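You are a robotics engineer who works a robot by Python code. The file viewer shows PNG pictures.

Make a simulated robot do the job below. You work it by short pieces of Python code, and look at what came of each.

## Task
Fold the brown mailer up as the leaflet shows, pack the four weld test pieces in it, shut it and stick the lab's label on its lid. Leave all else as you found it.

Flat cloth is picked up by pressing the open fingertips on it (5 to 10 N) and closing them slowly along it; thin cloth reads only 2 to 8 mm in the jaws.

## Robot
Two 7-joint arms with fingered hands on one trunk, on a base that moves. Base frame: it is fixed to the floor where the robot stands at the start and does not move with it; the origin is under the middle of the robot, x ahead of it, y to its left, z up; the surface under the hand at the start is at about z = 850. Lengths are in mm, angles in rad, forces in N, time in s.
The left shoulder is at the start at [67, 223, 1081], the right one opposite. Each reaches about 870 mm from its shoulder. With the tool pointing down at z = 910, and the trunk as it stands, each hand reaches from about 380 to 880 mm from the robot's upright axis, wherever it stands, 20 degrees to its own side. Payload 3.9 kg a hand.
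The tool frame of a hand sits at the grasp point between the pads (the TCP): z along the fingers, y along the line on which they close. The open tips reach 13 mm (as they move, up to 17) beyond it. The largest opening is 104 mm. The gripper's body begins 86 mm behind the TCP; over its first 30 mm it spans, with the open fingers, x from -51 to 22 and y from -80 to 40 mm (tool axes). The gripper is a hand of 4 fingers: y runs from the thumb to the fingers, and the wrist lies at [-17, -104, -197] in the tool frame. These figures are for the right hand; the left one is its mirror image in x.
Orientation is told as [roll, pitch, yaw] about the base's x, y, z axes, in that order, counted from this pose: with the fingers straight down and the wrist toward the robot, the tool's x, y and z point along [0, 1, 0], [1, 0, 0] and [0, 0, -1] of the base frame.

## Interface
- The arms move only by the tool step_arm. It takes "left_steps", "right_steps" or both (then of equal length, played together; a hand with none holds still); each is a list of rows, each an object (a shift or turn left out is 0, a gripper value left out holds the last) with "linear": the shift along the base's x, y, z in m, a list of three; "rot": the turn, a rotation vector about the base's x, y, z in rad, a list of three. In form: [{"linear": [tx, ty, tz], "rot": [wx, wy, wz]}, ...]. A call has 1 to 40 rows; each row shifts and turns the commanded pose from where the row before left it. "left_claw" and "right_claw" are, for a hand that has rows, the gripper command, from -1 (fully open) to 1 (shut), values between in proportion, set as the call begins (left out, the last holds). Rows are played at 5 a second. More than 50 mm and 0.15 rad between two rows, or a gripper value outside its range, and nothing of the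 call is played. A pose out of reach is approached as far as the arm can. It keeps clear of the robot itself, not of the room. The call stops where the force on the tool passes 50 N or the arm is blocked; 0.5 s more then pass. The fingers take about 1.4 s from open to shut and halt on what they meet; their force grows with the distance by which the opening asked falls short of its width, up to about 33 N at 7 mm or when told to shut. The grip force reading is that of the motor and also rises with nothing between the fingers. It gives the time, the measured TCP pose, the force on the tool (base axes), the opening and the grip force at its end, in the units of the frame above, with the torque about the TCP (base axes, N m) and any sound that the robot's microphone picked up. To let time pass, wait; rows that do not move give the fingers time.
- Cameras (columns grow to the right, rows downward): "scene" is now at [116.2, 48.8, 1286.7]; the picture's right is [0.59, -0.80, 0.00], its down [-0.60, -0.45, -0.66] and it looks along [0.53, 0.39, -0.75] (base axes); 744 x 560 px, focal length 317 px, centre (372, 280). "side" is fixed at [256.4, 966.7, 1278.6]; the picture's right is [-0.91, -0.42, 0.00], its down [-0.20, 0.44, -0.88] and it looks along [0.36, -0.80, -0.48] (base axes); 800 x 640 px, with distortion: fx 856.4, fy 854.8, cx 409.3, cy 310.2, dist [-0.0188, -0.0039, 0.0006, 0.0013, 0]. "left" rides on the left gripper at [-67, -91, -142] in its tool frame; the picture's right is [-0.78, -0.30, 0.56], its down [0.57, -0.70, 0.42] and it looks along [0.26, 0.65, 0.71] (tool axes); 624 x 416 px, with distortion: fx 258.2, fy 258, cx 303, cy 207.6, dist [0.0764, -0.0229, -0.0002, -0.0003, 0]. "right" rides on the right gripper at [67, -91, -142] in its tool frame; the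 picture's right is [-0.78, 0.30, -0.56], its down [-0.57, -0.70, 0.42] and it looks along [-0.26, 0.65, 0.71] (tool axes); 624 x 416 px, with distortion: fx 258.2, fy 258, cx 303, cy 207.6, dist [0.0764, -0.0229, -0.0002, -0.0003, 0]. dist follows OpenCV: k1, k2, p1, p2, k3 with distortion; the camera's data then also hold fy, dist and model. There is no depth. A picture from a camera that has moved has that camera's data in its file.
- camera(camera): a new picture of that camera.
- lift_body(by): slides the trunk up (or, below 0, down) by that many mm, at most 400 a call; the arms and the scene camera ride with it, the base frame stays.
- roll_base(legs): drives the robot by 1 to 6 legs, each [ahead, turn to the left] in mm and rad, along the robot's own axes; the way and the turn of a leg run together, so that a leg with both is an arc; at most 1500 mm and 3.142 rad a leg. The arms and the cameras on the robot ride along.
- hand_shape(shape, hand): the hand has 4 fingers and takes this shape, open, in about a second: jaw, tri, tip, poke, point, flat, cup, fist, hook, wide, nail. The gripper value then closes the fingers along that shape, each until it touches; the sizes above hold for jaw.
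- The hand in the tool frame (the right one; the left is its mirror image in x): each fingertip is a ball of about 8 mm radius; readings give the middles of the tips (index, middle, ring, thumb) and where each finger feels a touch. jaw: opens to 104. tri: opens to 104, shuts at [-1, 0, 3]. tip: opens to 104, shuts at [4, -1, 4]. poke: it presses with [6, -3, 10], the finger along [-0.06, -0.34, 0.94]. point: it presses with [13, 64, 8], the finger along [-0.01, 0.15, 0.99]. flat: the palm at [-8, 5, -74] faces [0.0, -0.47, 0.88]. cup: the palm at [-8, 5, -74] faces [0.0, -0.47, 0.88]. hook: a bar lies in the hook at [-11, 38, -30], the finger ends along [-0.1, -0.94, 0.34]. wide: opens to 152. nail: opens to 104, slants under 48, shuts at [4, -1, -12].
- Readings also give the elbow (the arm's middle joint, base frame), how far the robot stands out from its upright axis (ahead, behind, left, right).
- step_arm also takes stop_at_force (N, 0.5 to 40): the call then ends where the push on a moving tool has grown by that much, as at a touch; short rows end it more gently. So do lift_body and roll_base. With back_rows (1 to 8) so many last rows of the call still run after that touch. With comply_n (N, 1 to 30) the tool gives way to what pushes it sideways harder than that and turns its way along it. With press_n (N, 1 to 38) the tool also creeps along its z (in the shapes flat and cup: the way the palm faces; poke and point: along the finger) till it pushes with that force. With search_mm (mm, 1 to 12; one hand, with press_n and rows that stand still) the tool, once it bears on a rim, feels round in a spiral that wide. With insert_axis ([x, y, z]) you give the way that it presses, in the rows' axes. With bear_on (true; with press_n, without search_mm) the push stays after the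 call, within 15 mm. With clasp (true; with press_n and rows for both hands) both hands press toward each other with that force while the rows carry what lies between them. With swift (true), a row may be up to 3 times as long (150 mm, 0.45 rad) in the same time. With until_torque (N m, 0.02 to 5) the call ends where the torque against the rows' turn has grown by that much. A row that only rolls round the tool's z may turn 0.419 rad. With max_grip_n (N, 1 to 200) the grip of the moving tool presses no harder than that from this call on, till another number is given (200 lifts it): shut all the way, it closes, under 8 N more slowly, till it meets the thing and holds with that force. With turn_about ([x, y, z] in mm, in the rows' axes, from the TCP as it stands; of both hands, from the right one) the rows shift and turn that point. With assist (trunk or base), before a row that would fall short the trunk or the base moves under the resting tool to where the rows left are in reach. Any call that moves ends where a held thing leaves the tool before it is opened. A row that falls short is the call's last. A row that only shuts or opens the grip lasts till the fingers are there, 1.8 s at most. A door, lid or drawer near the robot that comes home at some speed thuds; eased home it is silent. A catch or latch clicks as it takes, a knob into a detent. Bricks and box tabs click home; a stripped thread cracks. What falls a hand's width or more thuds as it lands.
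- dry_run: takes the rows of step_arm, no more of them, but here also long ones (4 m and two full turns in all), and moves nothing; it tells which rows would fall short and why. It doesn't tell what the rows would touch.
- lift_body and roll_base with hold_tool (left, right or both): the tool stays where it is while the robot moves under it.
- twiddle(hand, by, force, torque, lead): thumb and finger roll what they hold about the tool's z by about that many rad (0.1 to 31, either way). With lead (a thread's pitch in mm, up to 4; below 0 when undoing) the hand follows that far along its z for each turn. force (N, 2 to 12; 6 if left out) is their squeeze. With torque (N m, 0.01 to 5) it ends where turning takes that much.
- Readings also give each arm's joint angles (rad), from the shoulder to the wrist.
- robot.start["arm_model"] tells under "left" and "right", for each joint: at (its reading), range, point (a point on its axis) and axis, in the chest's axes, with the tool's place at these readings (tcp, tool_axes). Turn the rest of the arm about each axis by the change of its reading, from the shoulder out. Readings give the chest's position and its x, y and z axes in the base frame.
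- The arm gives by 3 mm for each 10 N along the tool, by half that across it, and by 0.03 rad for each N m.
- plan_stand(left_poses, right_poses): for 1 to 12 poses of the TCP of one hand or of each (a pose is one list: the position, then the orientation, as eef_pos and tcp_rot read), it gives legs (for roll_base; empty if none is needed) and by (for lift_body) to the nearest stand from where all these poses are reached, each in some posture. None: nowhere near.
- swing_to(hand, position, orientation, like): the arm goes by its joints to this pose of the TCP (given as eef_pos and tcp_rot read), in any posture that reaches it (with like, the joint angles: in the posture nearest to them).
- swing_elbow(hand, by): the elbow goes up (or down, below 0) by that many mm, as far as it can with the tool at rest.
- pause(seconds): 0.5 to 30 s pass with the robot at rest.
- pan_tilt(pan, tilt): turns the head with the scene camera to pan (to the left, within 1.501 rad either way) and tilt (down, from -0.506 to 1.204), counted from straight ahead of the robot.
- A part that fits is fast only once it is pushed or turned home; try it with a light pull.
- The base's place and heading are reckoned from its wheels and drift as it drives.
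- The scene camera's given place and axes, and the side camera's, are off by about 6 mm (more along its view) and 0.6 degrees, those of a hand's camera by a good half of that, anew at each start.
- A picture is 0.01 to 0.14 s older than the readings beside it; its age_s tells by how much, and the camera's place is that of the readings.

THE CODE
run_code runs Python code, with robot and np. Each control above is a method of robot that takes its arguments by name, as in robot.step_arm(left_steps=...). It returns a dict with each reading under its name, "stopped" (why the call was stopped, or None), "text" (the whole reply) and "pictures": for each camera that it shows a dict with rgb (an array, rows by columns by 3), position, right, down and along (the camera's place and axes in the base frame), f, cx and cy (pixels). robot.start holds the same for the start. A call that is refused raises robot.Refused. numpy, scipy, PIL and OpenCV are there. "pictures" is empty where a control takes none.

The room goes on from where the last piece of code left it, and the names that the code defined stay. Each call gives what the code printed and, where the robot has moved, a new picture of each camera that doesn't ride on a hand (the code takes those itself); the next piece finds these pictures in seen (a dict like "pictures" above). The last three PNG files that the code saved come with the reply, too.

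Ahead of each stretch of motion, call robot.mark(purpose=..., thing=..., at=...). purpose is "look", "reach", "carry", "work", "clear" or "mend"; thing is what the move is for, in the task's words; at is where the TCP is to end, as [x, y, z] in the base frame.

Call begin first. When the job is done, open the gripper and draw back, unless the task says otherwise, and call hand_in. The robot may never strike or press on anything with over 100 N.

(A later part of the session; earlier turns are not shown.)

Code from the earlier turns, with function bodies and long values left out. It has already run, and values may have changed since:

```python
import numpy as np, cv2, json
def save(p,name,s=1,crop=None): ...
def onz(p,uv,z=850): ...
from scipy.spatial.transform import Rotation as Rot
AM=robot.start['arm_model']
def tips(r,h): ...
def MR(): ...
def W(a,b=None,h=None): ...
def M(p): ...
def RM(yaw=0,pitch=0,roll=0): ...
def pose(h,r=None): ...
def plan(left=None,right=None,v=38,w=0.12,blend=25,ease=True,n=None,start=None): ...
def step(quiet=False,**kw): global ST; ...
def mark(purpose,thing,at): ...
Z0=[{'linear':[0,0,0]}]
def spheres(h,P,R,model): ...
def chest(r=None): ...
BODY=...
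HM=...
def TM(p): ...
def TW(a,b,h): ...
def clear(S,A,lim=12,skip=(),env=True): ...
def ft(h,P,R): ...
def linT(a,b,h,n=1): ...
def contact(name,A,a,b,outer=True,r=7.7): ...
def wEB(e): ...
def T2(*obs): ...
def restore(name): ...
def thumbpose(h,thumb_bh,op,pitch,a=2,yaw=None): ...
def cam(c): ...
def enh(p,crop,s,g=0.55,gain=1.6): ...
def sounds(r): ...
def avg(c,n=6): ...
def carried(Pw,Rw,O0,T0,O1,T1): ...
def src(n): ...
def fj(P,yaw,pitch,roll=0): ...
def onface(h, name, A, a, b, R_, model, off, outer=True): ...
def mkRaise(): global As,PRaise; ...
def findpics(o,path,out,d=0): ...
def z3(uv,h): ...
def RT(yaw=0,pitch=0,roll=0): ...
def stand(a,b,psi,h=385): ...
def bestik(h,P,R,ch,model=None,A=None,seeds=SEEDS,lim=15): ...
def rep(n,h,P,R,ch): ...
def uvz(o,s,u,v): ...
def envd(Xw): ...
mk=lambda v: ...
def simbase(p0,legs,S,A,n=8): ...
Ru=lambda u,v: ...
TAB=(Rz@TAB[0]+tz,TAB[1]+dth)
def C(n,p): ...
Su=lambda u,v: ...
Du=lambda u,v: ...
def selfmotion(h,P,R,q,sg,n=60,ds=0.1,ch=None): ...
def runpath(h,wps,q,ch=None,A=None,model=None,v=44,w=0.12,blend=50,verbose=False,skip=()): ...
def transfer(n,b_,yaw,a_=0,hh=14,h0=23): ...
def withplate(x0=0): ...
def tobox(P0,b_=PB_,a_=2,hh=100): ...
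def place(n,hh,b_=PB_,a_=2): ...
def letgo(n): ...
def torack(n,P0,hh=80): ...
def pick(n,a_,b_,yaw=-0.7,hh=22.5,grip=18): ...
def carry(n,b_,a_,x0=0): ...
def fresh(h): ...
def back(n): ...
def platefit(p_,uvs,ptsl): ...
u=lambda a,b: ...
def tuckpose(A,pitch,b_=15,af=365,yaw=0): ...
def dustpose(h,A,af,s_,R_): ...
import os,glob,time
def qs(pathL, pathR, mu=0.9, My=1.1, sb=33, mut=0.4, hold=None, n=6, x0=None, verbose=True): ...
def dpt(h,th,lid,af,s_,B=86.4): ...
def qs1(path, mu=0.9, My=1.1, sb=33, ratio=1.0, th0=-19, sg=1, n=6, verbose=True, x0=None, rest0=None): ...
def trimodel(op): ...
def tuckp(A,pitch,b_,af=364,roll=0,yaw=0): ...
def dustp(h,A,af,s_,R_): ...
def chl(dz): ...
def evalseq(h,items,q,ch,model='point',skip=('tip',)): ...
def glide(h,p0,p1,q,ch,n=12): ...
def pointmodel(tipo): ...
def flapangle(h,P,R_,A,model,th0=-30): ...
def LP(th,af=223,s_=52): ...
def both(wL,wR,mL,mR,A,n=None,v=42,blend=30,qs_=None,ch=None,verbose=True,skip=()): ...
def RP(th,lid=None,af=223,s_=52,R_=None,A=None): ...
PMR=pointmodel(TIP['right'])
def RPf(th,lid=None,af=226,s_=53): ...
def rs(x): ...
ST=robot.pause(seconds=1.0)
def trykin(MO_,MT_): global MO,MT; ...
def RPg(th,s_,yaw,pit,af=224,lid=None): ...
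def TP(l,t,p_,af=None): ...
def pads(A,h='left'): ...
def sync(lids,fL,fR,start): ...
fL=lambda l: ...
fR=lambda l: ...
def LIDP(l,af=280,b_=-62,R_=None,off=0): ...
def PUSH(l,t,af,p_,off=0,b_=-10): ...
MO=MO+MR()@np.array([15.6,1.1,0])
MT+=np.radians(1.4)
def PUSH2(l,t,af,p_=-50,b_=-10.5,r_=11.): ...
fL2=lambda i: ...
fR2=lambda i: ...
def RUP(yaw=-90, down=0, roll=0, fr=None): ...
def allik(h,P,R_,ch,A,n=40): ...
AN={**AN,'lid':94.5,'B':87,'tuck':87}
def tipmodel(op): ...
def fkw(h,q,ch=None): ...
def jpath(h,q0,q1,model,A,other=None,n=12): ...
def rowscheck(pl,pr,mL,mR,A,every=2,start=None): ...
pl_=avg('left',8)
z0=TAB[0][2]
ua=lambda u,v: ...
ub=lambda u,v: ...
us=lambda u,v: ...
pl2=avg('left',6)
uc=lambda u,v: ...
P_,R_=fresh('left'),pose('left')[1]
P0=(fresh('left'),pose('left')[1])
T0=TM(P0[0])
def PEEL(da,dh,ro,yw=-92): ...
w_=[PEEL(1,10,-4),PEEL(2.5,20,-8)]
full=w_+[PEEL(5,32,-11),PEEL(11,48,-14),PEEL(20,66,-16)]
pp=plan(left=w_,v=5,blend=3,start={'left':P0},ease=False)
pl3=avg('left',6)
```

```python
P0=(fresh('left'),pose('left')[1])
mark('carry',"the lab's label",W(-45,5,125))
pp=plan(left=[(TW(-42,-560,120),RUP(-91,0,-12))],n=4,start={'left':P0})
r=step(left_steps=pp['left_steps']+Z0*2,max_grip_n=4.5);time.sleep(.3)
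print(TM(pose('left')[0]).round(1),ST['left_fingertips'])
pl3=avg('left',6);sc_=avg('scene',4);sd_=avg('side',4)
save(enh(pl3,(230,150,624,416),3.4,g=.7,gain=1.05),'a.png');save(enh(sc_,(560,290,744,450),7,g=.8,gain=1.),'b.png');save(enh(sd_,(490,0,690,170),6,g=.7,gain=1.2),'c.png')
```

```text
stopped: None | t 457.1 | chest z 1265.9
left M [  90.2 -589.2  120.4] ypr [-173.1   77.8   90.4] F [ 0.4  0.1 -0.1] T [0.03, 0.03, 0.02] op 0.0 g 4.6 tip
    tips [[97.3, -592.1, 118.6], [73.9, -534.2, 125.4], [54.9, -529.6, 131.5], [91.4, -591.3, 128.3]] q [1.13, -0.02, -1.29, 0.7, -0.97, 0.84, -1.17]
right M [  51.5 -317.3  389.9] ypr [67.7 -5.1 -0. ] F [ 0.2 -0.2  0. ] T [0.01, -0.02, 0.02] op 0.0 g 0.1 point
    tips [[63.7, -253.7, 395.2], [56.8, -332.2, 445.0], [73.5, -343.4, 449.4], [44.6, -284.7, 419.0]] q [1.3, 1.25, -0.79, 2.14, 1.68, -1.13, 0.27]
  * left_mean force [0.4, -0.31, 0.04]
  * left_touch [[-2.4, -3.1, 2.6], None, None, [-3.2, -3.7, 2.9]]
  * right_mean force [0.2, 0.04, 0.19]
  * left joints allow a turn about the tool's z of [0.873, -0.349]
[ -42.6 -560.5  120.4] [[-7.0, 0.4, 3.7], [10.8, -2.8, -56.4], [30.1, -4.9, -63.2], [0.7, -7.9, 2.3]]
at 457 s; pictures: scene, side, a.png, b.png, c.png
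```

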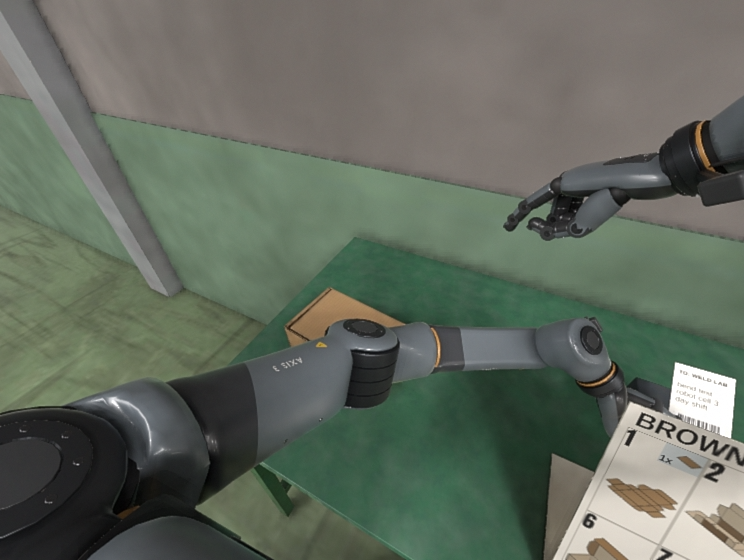

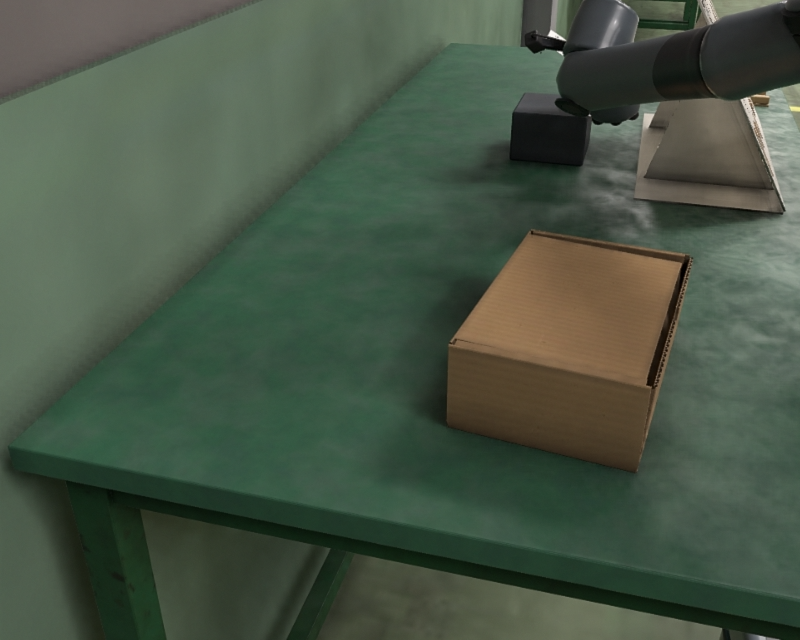

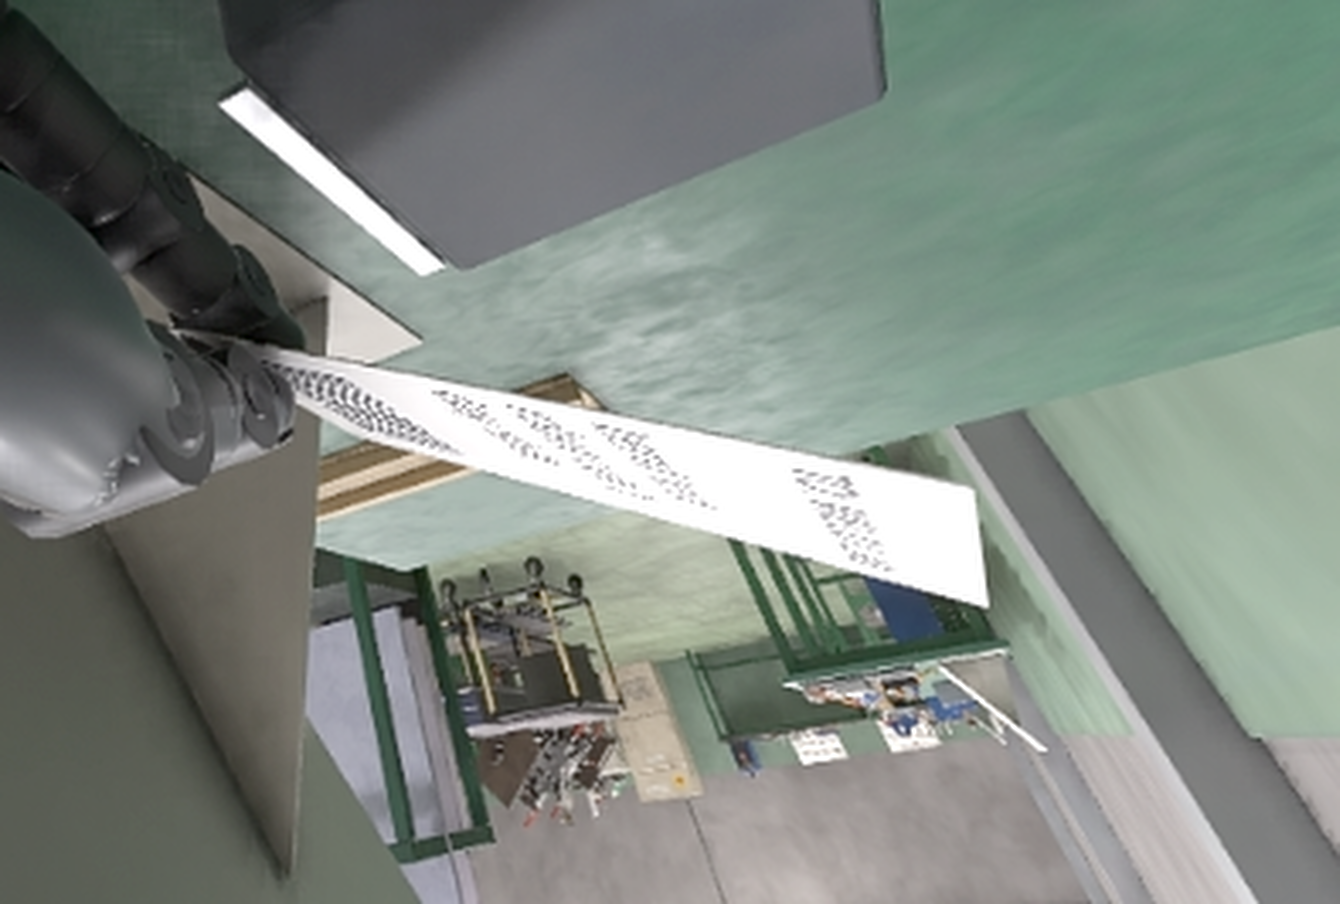

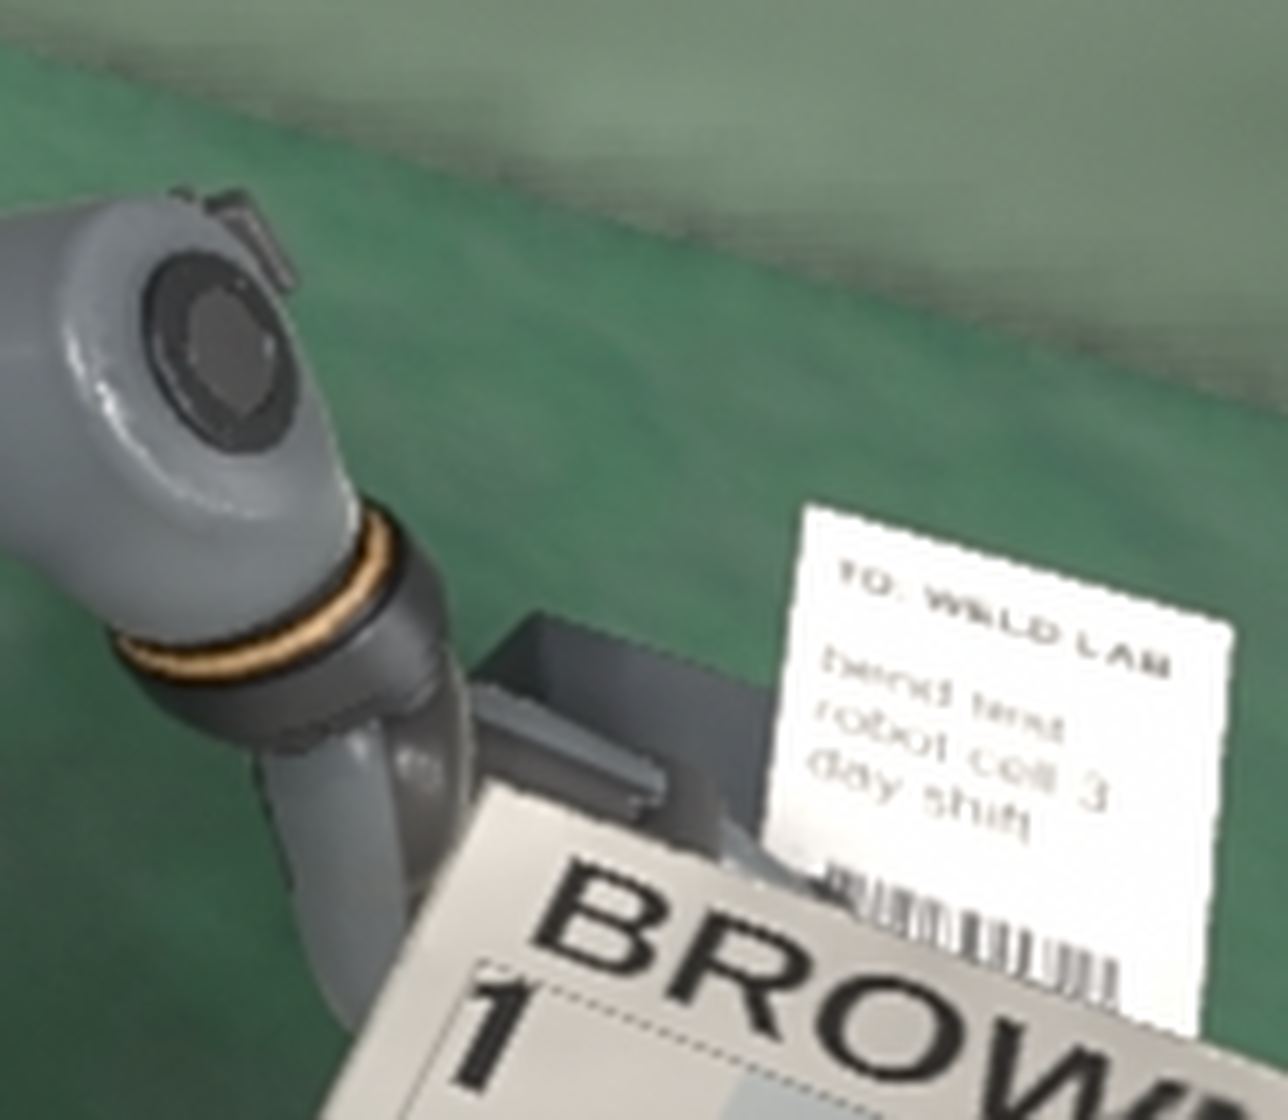

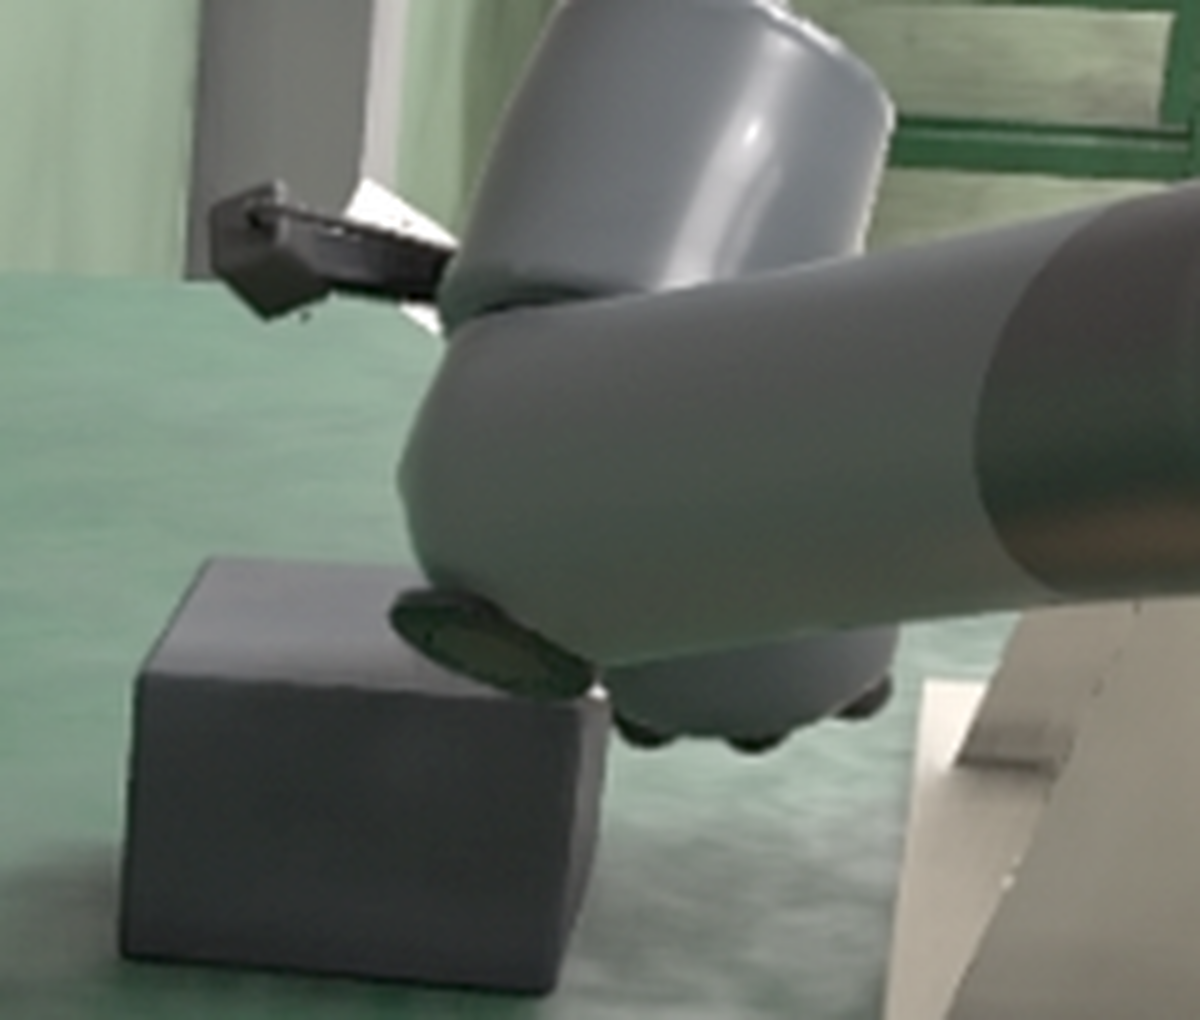

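```python
pl3=avg('left',8);sc_=avg('scene',8);sd_=avg('side',8)
from PIL import Image
Image.fromarray(cv2.resize(pl3['rgb'],None,fx=2,fy=2,interpolation=cv2.INTER_CUBIC)).save('a.png')
Image.fromarray(cv2.resize(sc_['rgb'],None,fx=2,fy=2,interpolation=cv2.INTER_CUBIC)).save('b.png')
Image.fromarray(cv2.resize(sd_['rgb'],None,fx=1.6,fy=1.6,interpolation=cv2.INTER_CUBIC)).save('c.png')
print(TM(pose('left')[0]),TM(pose('right')[0]),MO,MT,TAB)
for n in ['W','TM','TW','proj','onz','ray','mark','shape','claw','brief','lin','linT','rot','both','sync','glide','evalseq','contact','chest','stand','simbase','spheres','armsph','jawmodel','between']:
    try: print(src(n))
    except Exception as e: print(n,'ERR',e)
```

```text
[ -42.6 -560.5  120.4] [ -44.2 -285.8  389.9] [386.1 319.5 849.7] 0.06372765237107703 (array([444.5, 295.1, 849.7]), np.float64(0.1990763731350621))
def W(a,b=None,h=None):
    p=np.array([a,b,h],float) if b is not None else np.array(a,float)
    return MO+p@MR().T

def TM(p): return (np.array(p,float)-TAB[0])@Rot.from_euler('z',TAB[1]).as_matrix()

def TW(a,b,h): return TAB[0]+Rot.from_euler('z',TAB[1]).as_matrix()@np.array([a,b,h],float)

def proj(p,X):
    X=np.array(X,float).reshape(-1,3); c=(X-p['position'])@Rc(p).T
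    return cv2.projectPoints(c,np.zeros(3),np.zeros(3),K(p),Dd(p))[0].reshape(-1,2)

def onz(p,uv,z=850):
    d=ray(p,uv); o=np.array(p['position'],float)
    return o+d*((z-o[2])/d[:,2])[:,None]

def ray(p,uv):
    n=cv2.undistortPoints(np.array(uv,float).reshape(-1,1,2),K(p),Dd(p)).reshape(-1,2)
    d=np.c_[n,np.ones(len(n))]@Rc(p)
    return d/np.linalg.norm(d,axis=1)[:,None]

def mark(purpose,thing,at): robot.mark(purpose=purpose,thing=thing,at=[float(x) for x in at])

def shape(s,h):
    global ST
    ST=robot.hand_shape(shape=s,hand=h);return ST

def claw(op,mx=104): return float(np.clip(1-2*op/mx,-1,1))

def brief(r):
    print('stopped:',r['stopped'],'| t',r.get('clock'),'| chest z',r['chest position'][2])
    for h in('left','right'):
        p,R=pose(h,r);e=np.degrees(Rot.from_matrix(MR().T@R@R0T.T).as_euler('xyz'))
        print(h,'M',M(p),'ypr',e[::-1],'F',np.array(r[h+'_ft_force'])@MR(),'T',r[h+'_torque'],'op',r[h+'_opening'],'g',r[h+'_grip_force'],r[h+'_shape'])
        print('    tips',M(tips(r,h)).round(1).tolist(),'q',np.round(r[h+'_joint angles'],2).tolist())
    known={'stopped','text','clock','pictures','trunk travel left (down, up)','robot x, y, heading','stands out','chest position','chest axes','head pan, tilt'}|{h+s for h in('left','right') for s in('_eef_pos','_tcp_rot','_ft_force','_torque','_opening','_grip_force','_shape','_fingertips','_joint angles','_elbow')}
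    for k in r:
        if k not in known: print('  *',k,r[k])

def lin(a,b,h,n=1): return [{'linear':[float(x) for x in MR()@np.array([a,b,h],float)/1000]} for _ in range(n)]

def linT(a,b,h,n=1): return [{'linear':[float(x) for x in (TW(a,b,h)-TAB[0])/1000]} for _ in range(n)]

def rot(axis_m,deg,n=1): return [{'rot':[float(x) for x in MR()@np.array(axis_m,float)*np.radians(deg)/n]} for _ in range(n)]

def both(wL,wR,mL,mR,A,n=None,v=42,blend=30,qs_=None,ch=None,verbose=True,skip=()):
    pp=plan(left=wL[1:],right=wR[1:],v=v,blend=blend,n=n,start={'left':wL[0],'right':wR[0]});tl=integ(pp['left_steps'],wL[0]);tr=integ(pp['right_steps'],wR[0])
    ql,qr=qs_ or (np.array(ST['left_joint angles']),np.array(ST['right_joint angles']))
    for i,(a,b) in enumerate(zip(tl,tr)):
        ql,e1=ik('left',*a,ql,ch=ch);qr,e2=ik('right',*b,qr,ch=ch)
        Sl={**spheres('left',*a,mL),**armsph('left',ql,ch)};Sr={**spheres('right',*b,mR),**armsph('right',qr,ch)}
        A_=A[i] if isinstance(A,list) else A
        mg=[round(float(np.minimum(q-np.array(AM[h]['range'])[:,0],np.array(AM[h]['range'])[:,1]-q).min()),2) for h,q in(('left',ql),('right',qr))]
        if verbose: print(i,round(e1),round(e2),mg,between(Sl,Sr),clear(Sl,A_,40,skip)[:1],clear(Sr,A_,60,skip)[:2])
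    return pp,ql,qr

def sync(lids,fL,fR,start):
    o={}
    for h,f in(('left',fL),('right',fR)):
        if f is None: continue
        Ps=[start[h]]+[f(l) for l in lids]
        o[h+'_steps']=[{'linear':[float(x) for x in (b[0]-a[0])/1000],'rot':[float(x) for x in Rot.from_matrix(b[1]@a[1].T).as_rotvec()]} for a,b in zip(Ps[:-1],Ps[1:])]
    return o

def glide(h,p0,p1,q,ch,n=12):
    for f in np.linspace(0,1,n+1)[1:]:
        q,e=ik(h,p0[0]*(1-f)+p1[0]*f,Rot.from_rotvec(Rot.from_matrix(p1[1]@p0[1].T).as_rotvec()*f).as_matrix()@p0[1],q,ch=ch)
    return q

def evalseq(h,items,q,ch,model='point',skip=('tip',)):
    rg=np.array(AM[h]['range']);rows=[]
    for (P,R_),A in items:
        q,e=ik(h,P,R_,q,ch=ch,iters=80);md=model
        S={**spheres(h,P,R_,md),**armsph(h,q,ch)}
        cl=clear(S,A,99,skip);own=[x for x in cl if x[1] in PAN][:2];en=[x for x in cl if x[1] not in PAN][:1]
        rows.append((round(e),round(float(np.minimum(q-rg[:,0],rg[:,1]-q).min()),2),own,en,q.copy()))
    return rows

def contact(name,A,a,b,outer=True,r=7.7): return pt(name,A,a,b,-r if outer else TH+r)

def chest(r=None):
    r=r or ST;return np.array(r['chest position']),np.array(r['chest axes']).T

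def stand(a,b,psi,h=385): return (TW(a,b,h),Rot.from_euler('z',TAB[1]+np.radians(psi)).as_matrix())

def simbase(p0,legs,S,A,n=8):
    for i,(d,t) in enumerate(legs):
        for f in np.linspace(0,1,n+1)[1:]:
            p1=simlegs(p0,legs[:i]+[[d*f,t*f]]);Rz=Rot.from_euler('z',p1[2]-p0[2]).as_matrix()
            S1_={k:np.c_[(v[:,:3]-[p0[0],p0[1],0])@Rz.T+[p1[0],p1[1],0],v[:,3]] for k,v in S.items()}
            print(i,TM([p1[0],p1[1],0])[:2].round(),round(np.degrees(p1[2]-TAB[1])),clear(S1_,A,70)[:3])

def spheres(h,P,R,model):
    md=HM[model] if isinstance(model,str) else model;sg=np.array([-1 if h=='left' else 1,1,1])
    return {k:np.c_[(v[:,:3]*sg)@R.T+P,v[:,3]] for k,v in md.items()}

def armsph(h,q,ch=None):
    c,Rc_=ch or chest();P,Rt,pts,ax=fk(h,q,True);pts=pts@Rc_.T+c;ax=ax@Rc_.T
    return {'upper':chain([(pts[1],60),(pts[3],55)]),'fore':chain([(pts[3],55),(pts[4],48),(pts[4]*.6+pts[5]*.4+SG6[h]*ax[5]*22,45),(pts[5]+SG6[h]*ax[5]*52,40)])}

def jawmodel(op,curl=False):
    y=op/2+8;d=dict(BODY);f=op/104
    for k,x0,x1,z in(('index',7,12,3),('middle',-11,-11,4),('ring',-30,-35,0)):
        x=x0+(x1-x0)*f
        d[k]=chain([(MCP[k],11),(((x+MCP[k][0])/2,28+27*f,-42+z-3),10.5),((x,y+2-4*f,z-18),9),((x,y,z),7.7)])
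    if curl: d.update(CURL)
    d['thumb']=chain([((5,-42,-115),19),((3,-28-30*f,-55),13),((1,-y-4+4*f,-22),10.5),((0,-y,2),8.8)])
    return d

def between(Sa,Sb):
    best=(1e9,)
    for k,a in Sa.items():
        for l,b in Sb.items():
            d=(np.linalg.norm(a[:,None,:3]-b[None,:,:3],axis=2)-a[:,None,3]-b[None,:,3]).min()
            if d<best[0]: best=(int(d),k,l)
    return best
at 457 s; pictures: a.png, b.png, c.png
```

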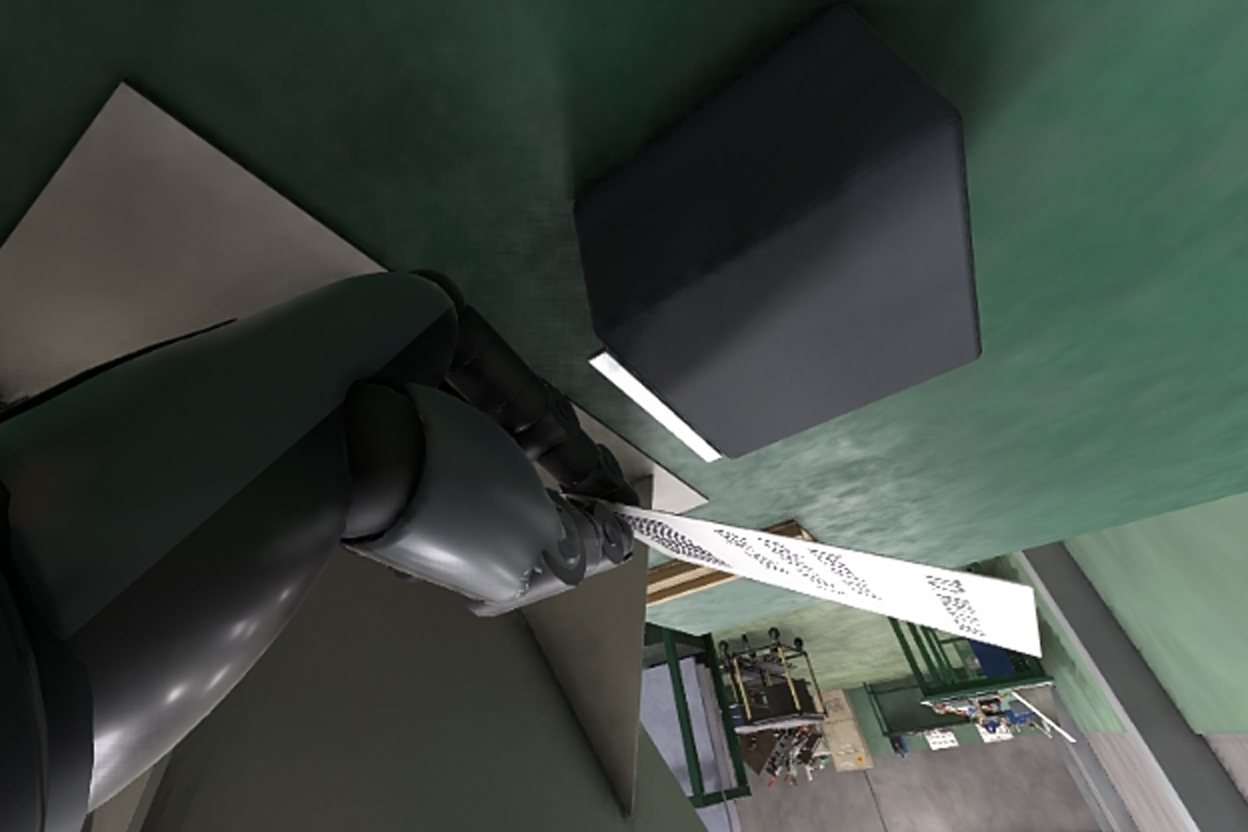

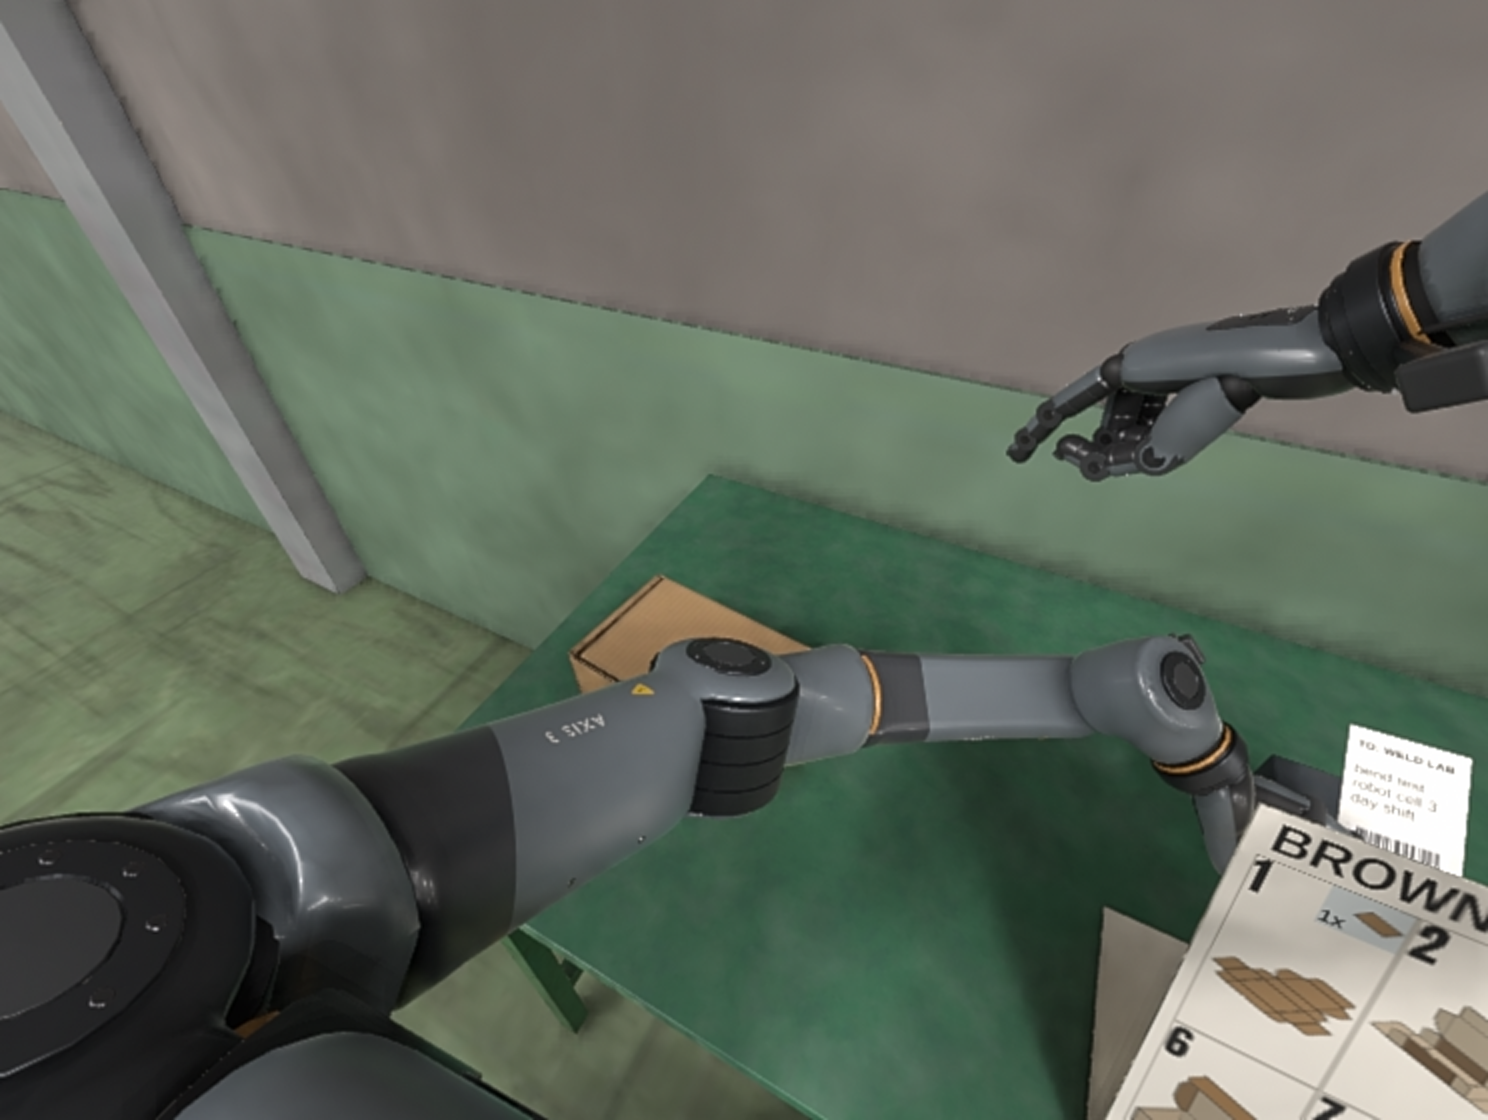

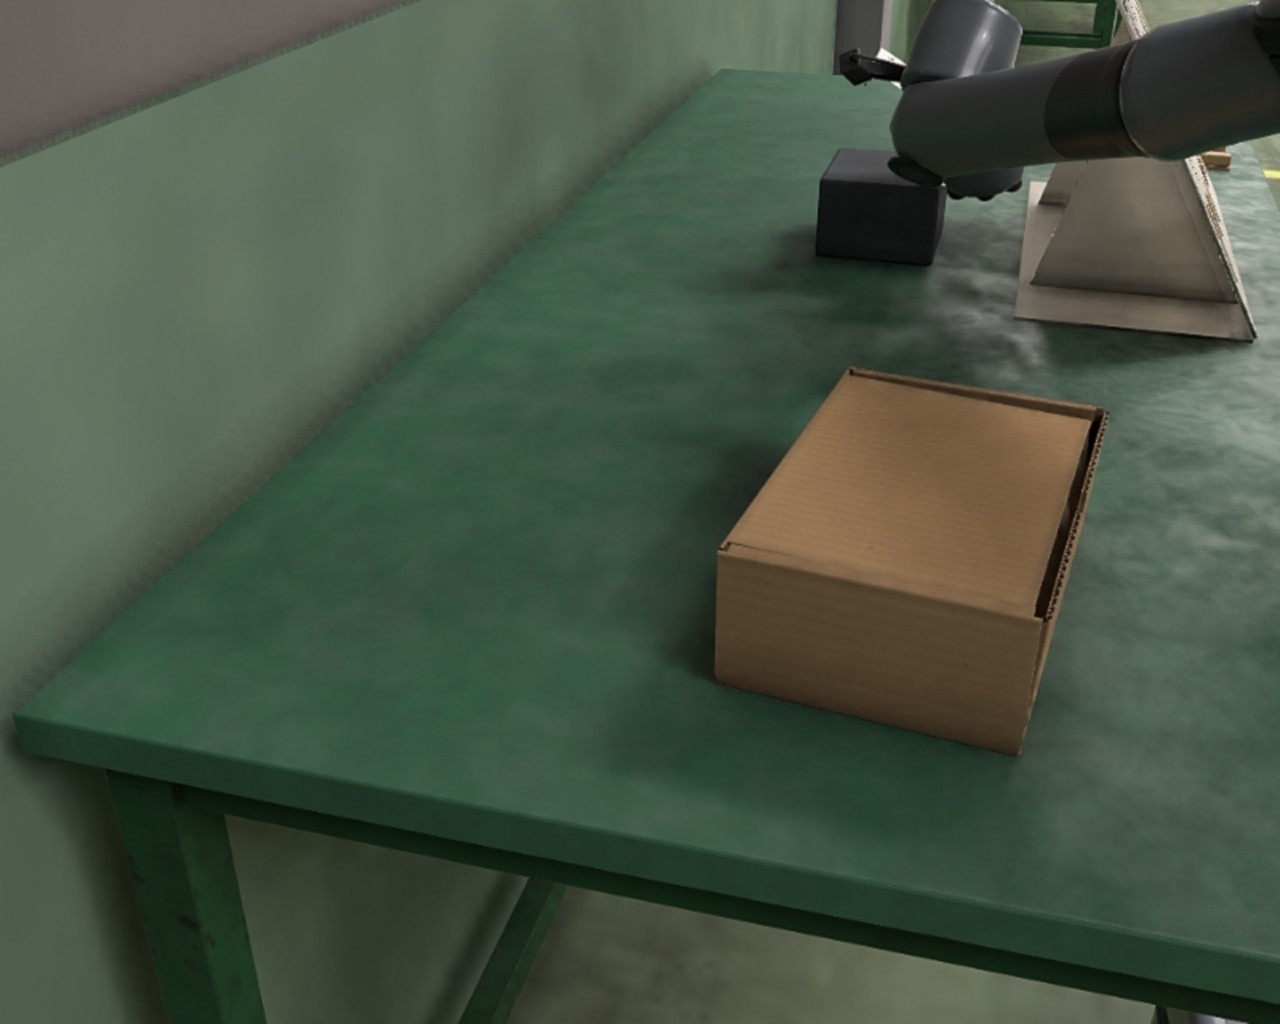

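```python
PL,RL=pose('left')
tf=lambda X:(X-PL)@RL
cA=uvz((0,0),2,1032,587);cB=uvz((0,0),2,1041,657)
sL=uvz((0,0),2,1351,725);sR=uvz((0,0),2,1472,759)
for n1,c in(('A',cA),('B',cB)):
    for n2,s_ in(('L',sL),('R',sR)):
        X,e=T2((pl3,c),(sc_,s_));print(n1,n2,TM(X).round(1),tf(X).round(1),e)
X,e=T2((pl3,cB),(sc_,sR),(sd_,uvz((490,0),6,365,178)));print(TM(X).round(1),tf(X).round(1),e)
Image.fromarray(enh(pl3,(250,200,540,350),4,1,1)).save('a.png')
print(np.array(AM['left']['range']).round(2))
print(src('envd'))
print(HM.keys(),BODY.keys())
print({k:v.round().tolist() for k,v in BODY.items()})
```

```text
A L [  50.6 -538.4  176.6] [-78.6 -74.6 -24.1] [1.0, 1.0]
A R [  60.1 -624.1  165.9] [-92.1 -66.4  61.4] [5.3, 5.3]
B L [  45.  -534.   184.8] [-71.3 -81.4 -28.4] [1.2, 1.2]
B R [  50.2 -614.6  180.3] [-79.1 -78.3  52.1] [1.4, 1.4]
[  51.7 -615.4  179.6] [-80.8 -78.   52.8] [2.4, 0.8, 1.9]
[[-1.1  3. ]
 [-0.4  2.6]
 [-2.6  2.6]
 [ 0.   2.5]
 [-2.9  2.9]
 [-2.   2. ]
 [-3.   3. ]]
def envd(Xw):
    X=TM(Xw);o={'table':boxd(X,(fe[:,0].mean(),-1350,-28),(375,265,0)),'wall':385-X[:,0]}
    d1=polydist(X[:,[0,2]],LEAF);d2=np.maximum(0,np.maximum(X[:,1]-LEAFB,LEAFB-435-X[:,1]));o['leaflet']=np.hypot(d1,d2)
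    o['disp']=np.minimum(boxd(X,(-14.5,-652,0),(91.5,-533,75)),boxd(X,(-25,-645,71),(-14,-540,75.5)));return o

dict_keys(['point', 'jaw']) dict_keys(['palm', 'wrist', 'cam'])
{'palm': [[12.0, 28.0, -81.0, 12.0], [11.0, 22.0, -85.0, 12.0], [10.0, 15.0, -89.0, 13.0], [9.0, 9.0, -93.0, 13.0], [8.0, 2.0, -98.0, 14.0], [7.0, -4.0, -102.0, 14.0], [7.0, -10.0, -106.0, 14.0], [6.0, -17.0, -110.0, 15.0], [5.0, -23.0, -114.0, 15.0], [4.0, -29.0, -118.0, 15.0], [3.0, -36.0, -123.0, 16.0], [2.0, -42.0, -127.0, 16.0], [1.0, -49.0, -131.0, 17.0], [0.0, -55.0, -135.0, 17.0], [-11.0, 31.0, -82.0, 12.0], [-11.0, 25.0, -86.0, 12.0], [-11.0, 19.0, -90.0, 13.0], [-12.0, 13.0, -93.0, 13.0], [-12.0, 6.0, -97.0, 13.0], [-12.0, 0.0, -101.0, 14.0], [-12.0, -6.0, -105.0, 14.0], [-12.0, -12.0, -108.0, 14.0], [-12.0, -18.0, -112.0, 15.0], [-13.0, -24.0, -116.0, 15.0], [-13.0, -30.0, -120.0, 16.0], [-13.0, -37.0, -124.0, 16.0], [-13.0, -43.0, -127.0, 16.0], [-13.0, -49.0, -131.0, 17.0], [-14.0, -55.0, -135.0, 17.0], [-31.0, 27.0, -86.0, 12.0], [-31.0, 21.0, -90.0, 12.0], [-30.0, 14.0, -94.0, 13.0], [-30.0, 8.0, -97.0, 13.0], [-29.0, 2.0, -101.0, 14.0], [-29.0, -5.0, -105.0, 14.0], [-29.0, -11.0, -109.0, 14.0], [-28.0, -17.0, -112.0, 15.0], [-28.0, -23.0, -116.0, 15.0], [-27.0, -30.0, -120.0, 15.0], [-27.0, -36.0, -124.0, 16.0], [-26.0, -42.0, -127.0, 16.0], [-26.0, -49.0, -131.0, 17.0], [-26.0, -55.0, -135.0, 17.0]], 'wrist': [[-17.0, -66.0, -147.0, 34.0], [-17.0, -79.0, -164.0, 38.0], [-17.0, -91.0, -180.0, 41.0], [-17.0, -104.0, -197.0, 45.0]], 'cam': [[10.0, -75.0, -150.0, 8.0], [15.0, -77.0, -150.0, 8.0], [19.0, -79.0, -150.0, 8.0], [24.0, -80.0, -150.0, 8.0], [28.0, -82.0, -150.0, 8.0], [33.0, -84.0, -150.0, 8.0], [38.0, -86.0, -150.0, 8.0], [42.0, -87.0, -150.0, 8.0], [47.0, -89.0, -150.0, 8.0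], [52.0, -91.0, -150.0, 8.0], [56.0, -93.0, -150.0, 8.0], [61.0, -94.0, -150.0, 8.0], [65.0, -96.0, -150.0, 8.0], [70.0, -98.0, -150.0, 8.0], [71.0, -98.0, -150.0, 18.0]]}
at 457 s; pictures: a.png
```

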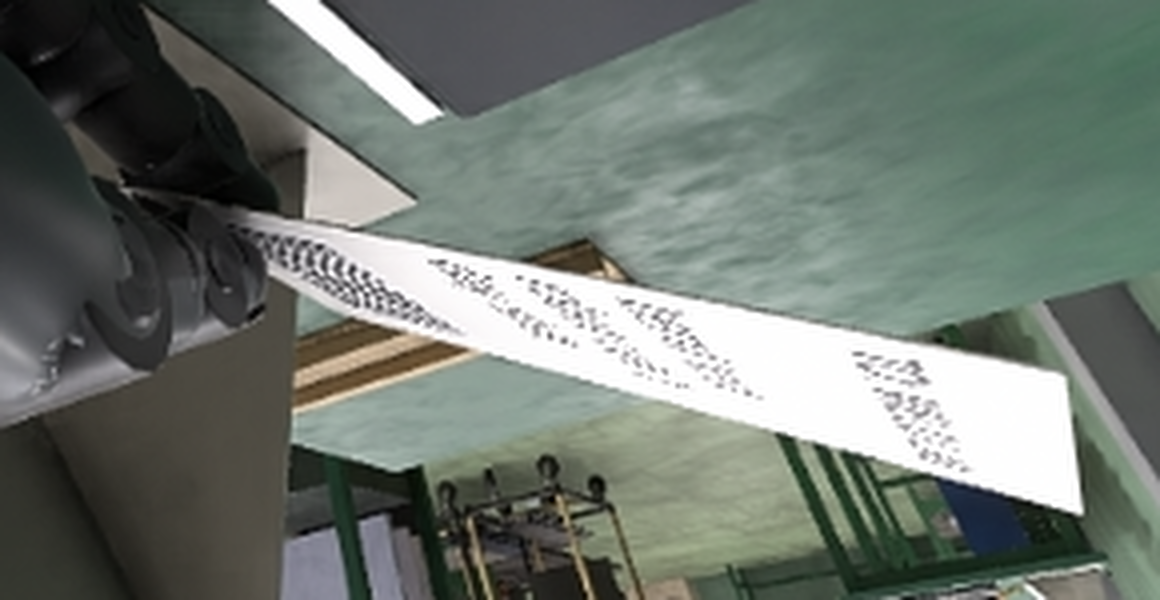

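```python
LBL_=np.array([-78.6,-74.6,-24.1]);LBR_=np.array([-80.3,-78.0,52.4]);LPIN=np.array([-3,-3.6,3.])
def labframe():
    v=LBR_-LBL_;v/=np.linalg.norm(v);u=(LBL_+LBR_)/2-LPIN;u-=v*(u@v);u/=np.linalg.norm(u);return u,v,np.cross(v,u)
lu,lv,ln=labframe();print(lu,lv,ln,(LBR_-LPIN)@lu,(LBR_-LPIN)@lv)
def lidh(a): return 78.3+0.0333*a
def LPOSE(dl,ep,gap=0,ac=3,bc=-20,yaw=0):
    Rf=np.c_[[1,0,0],[0,-1,0],[0,0,1]]@np.c_[lu,lv,ln].T
    R_=MR()@Rot.from_euler('z',np.radians(yaw)).as_matrix()@Rot.from_rotvec(np.radians([dl,ep,0])).as_matrix()@Rf
    return W(ac+57,bc-38.25,lidh(ac+57)+gap)-R_@LBR_,R_
def labcorn(P,R_): return np.array([P+R_@x for x in (LBL_,LBR_,LBR_-114*lu,LBL_-114*lu)])
print(np.linalg.det(LPOSE(0,0)[1]))
print([M(W(contact('lid',AN,af,0,r=0))).round(1).tolist() if False else contact('lid',AN,af,0,r=0).round(1).tolist() for af in (170,220,280,300)])
rg=np.array(AM['left']['range'])
for dl in (0,8,15,22,28):
    for ep in (0,5,10,15,20):
        P,R_=LPOSE(dl,ep)
        o=allik('left',P,R_,chest(),AN,n=14)
        S=spheres('left',P,R_,tipmodel(0));cl=[x for x in clear(S,AN,60,env=False)][:2]
        print(dl,ep,M(P).round(),cl,o[0] if o else None)
```

```text
[-0.7 -0.7 -0. ] [-0. -0.  1.] [ 0.7 -0.7 -0. ] 104.863174961729 54.35737794399039
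1.0000000000000002
[[65.6, 0.0, 80.0], [15.6, 0.0, 78.7], [-44.4, 0.0, 77.1], [-64.4, 0.0, 76.6]]
0 0 [-49.  -1.  80.] [('palm', 'lid', -14), ('palm', 'tuck', -13)] (0.16, [1.11, 0.94, -1.56, 0.84, 2.61, -1.85, 1.68], [('fore', 'oL', 87)], [-289.0, 149.0, 365.0])
0 5 [-49.  -1.  89.] [('palm', 'lid', -13), ('middle', 'F', -12)] (0.06, [1.14, 0.88, -2.15, 0.61, -0.2, 1.94, -1.8], [('fore', 'oL', 86)], [-285.0, 140.0, 353.0])
0 10 [-48.  -1.  99.] [('palm', 'lid', -11), ('index', 'lid', -11)] None
0 15 [-46.  -1. 108.] [('palm', 'lid', -5), ('index', 'lid', -4)] None
0 20 [-43.  -1. 117.] [('palm', 'lid', 5), ('index', 'lid', 6)] None
8 0 [-49.  -1.  88.] [('middle', 'F', -12), ('palm', 'lid', -11)] (0.28, [1.17, 1.06, -1.58, 1.07, 2.54, -1.73, 1.81], [], [-302.0, 169.0, 394.0])
8 5 [-49.  -2.  97.] [('index', 'lid', -9), ('palm', 'lid', -6)] (0.14, [1.08, 1.0, -1.74, 0.76, -0.58, 1.87, -1.58], [('fore', 'oL', 98)], [-305.0, 164.0, 363.0])
8 10 [-47.  -2. 107.] [('index', 'lid', 2), ('palm', 'lid', 4)] (0.09, [1.32, 0.94, -1.88, 0.9, 2.77, -1.86, 1.83], [], [-270.0, 137.0, 408.0])
8 15 [-45.  -3. 116.] [('index', 'lid', 12), ('palm', 'lid', 14)] (0.03, [1.26, 0.89, -2.22, 0.68, -0.23, 1.98, -1.58], [], [-275.0, 137.0, 382.0])
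8 20 [-42.  -4. 125.] [('index', 'lid', 23), ('palm', 'lid', 24)] None
15 0 [-49.  -3.  95.] [('index', 'lid', -7), ('middle', 'F', -3)] (0.38, [1.35, 1.08, -2.19, 1.01, -0.38, 1.62, -1.65], [], [-298.0, 168.0, 424.0])
15 5 [-48.  -4. 104.] [('index', 'lid', 4), ('index', 'tuck', 7)] (0.28, [1.32, 1.08, -1.75, 1.15, 2.58, -1.7, 1.94], [], [-294.0, 164.0, 426.0])
15 10 [-47.  -5. 113.] [('index', 'lid', 14), ('index', 'tuck', 16)] (0.18, [1.27, 1.02, -2.01, 0.87, -0.47, 1.82, -1.48], [], [-292.0, 160.0, 403.0])
15 15 [-44.  -6. 123.] [('index', 'lid', 25), ('index', 'tuck', 26)] (0.12, [1.35, 0.96, -2.22, 0.82, -0.32, 1.88, -1.48], [], [-276.0, 144.0, 411.0])
15 20 [-40.  -7. 131.] [('index', 'lid', 35), ('index', 'tuck', 37)] (0.05, [1.39, 0.9, -1.9, 0.89, 2.76, -1.95, 2.06], [], [-261.0, 125.0, 421.0])
22 0 [-49.  -5. 101.] [('index', 'lid', 6), ('middle', 'F', 8)] (0.45, [1.39, 1.14, -2.12, 1.11, -0.52, 1.55, -1.5], [], [-307.0, 175.0, 441.0])
22 5 [-48.  -6. 111.] [('index', 'lid', 15), ('index', 'tuck', 18)] (0.21, [1.05, 1.12, -1.46, 1.0, -0.9, 1.8, -1.29], [], [-324.0, 185.0, 380.0])
22 10 [-46.  -8. 120.] [('index', 'lid', 24), ('index', 'tuck', 28)] (0.27, [1.35, 1.1, -1.7, 1.22, 2.5, -1.74, 2.14], [], [-296.0, 166.0, 436.0])
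22 15 [-43. -10. 129.] [('index', 'lid', 34), ('index', 'F', 39)] (0.13, [1.27, 1.04, -1.88, 0.9, -0.62, 1.88, -1.28], [], [-292.0, 161.0, 408.0])
22 20 [-39. -12. 137.] [('index', 'lid', 43), ('index', 'F', 49)] (0.12, [1.46, 0.93, -2.34, 0.86, -0.3, 1.89, -1.36], [], [-266.0, 132.0, 434.0])
28 0 [-49.  -7. 107.] [('index', 'lid', 11), ('middle', 'F', 18)] (0.34, [1.09, 1.2, -1.49, 1.15, -0.96, 1.67, -1.25], [], [-335.0, 195.0, 399.0])
28 5 [-48.  -9. 116.] [('index', 'lid', 21), ('index', 'tuck', 28)] (0.41, [1.46, 1.13, -2.13, 1.14, -0.58, 1.59, -1.35], [], [-301.0, 169.0, 455.0])
28 10 [-45. -12. 125.] [('index', 'lid', 30), ('index', 'tuck', 36)] (0.29, [1.54, 1.08, -1.95, 1.3, 2.57, -1.64, 2.15], [], [-286.0, 152.0, 472.0])
28 15 [-42. -14. 134.] [('index', 'lid', 39), ('index', 'tuck', 45)] (0.1, [1.18, 1.06, -1.58, 0.95, -0.87, 1.91, -1.12], [], [-302.0, 169.0, 397.0])
28 20 [-38. -16. 142.] [('index', 'lid', 47), ('index', 'tuck', 54)] (0.07, [1.3, 1.01, -1.84, 0.89, -0.69, 1.94, -1.13], [], [-284.0, 153.0, 413.0])
at 457 s; pictures: none, as the robot has not moved
```

```python
def labmodel(op=0):
    d=tipmodel(op);pts=[LBR_-lu*i-lv*j for i in np.linspace(0,114,11) for j in np.linspace(0,76.5,8)]
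    d['label']=np.c_[np.array(pts)*[-1,1,1],np.ones(len(pts))*1.0];return d
LM=labmodel()
pL0=(fresh('left'),pose('left')[1]);pR0=(fresh('right'),pose('right')[1]);print(TM(pL0[0]),TM(pR0[0]))
HOV=LPOSE(18,6,gap=22)
def slerpR(A_,B_,f): return Rot.from_rotvec(Rot.from_matrix(B_@A_.T).as_rotvec()*f).as_matrix()@A_
wL=[pL0,(TW(-42,-430,135),slerpR(pL0[1],HOV[1],0.08)),(TW(-75,-160,175),slerpR(pL0[1],HOV[1],0.7)),(HOV[0]+[0,0,25],HOV[1]),HOV]
RPIN=RM(65,10)
wR=[pR0,(pR0[0]+MR()@[5,15,0],pR0[1]),ft('right',(45,-75,230),RPIN),ft('right',(47,-49,150),RPIN)]
pp,ql,qr=both(wL,wR,LM,PMR,AN,v=42,blend=60)
print(len(pp['left_steps']),ql.round(2),qr.round(2))
```

```text
[ -41.7 -561.   119.6] [ -43.  -285.3  389.8]
0 0 0 [0.45, 0.39] (138, 'fore', 'tip') [('ring', 'leaflet', 20)] []
1 0 0 [0.57, 0.41] (125, 'fore', 'tip') [('ring', 'leaflet', 21)] []
2 0 0 [0.7, 0.42] (105, 'wrist', 'tip') [('ring', 'leaflet', 21)] []
3 0 0 [0.82, 0.44] (75, 'wrist', 'tip') [('ring', 'leaflet', 30)] []
4 0 0 [0.92, 0.47] (42, 'wrist', 'tip') [] []
5 0 0 [0.93, 0.5] (10, 'wrist', 'tip') [] []
6 0 0 [0.85, 0.53] (-19, 'wrist', 'tip') [] []
7 0 0 [0.76, 0.57] (-37, 'wrist', 'tip') [] []
8 0 0 [0.67, 0.62] (-30, 'wrist', 'tip') [] []
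9 0 0 [0.58, 0.67] (-22, 'wrist', 'tip') [] []
10 0 0 [0.49, 0.72] (-5, 'wrist', 'index') [] []
11 0 0 [0.41, 0.77] (8, 'thumb', 'tip') [] []
12 0 1 [0.33, 0.81] (22, 'thumb', 'tip') [] []
13 0 1 [0.25, 0.85] (19, 'label', 'tip') [] []
14 0 1 [0.17, 0.87] (21, 'label', 'tip') [] []
15 0 1 [0.11, 0.84] (24, 'label', 'tip') [('label', 'lid', 38)] []
16 1 0 [0.12, 0.83] (32, 'label', 'tip') [('label', 'lid', 21)] []
17 [ 1.   1.1 -1.4  1.  -0.9  1.9 -1.3] [ 1.4  0.4 -1.3  1.6  1.2 -1.1  0.6]
at 457 s; pictures: none, as the robot has not moved
```

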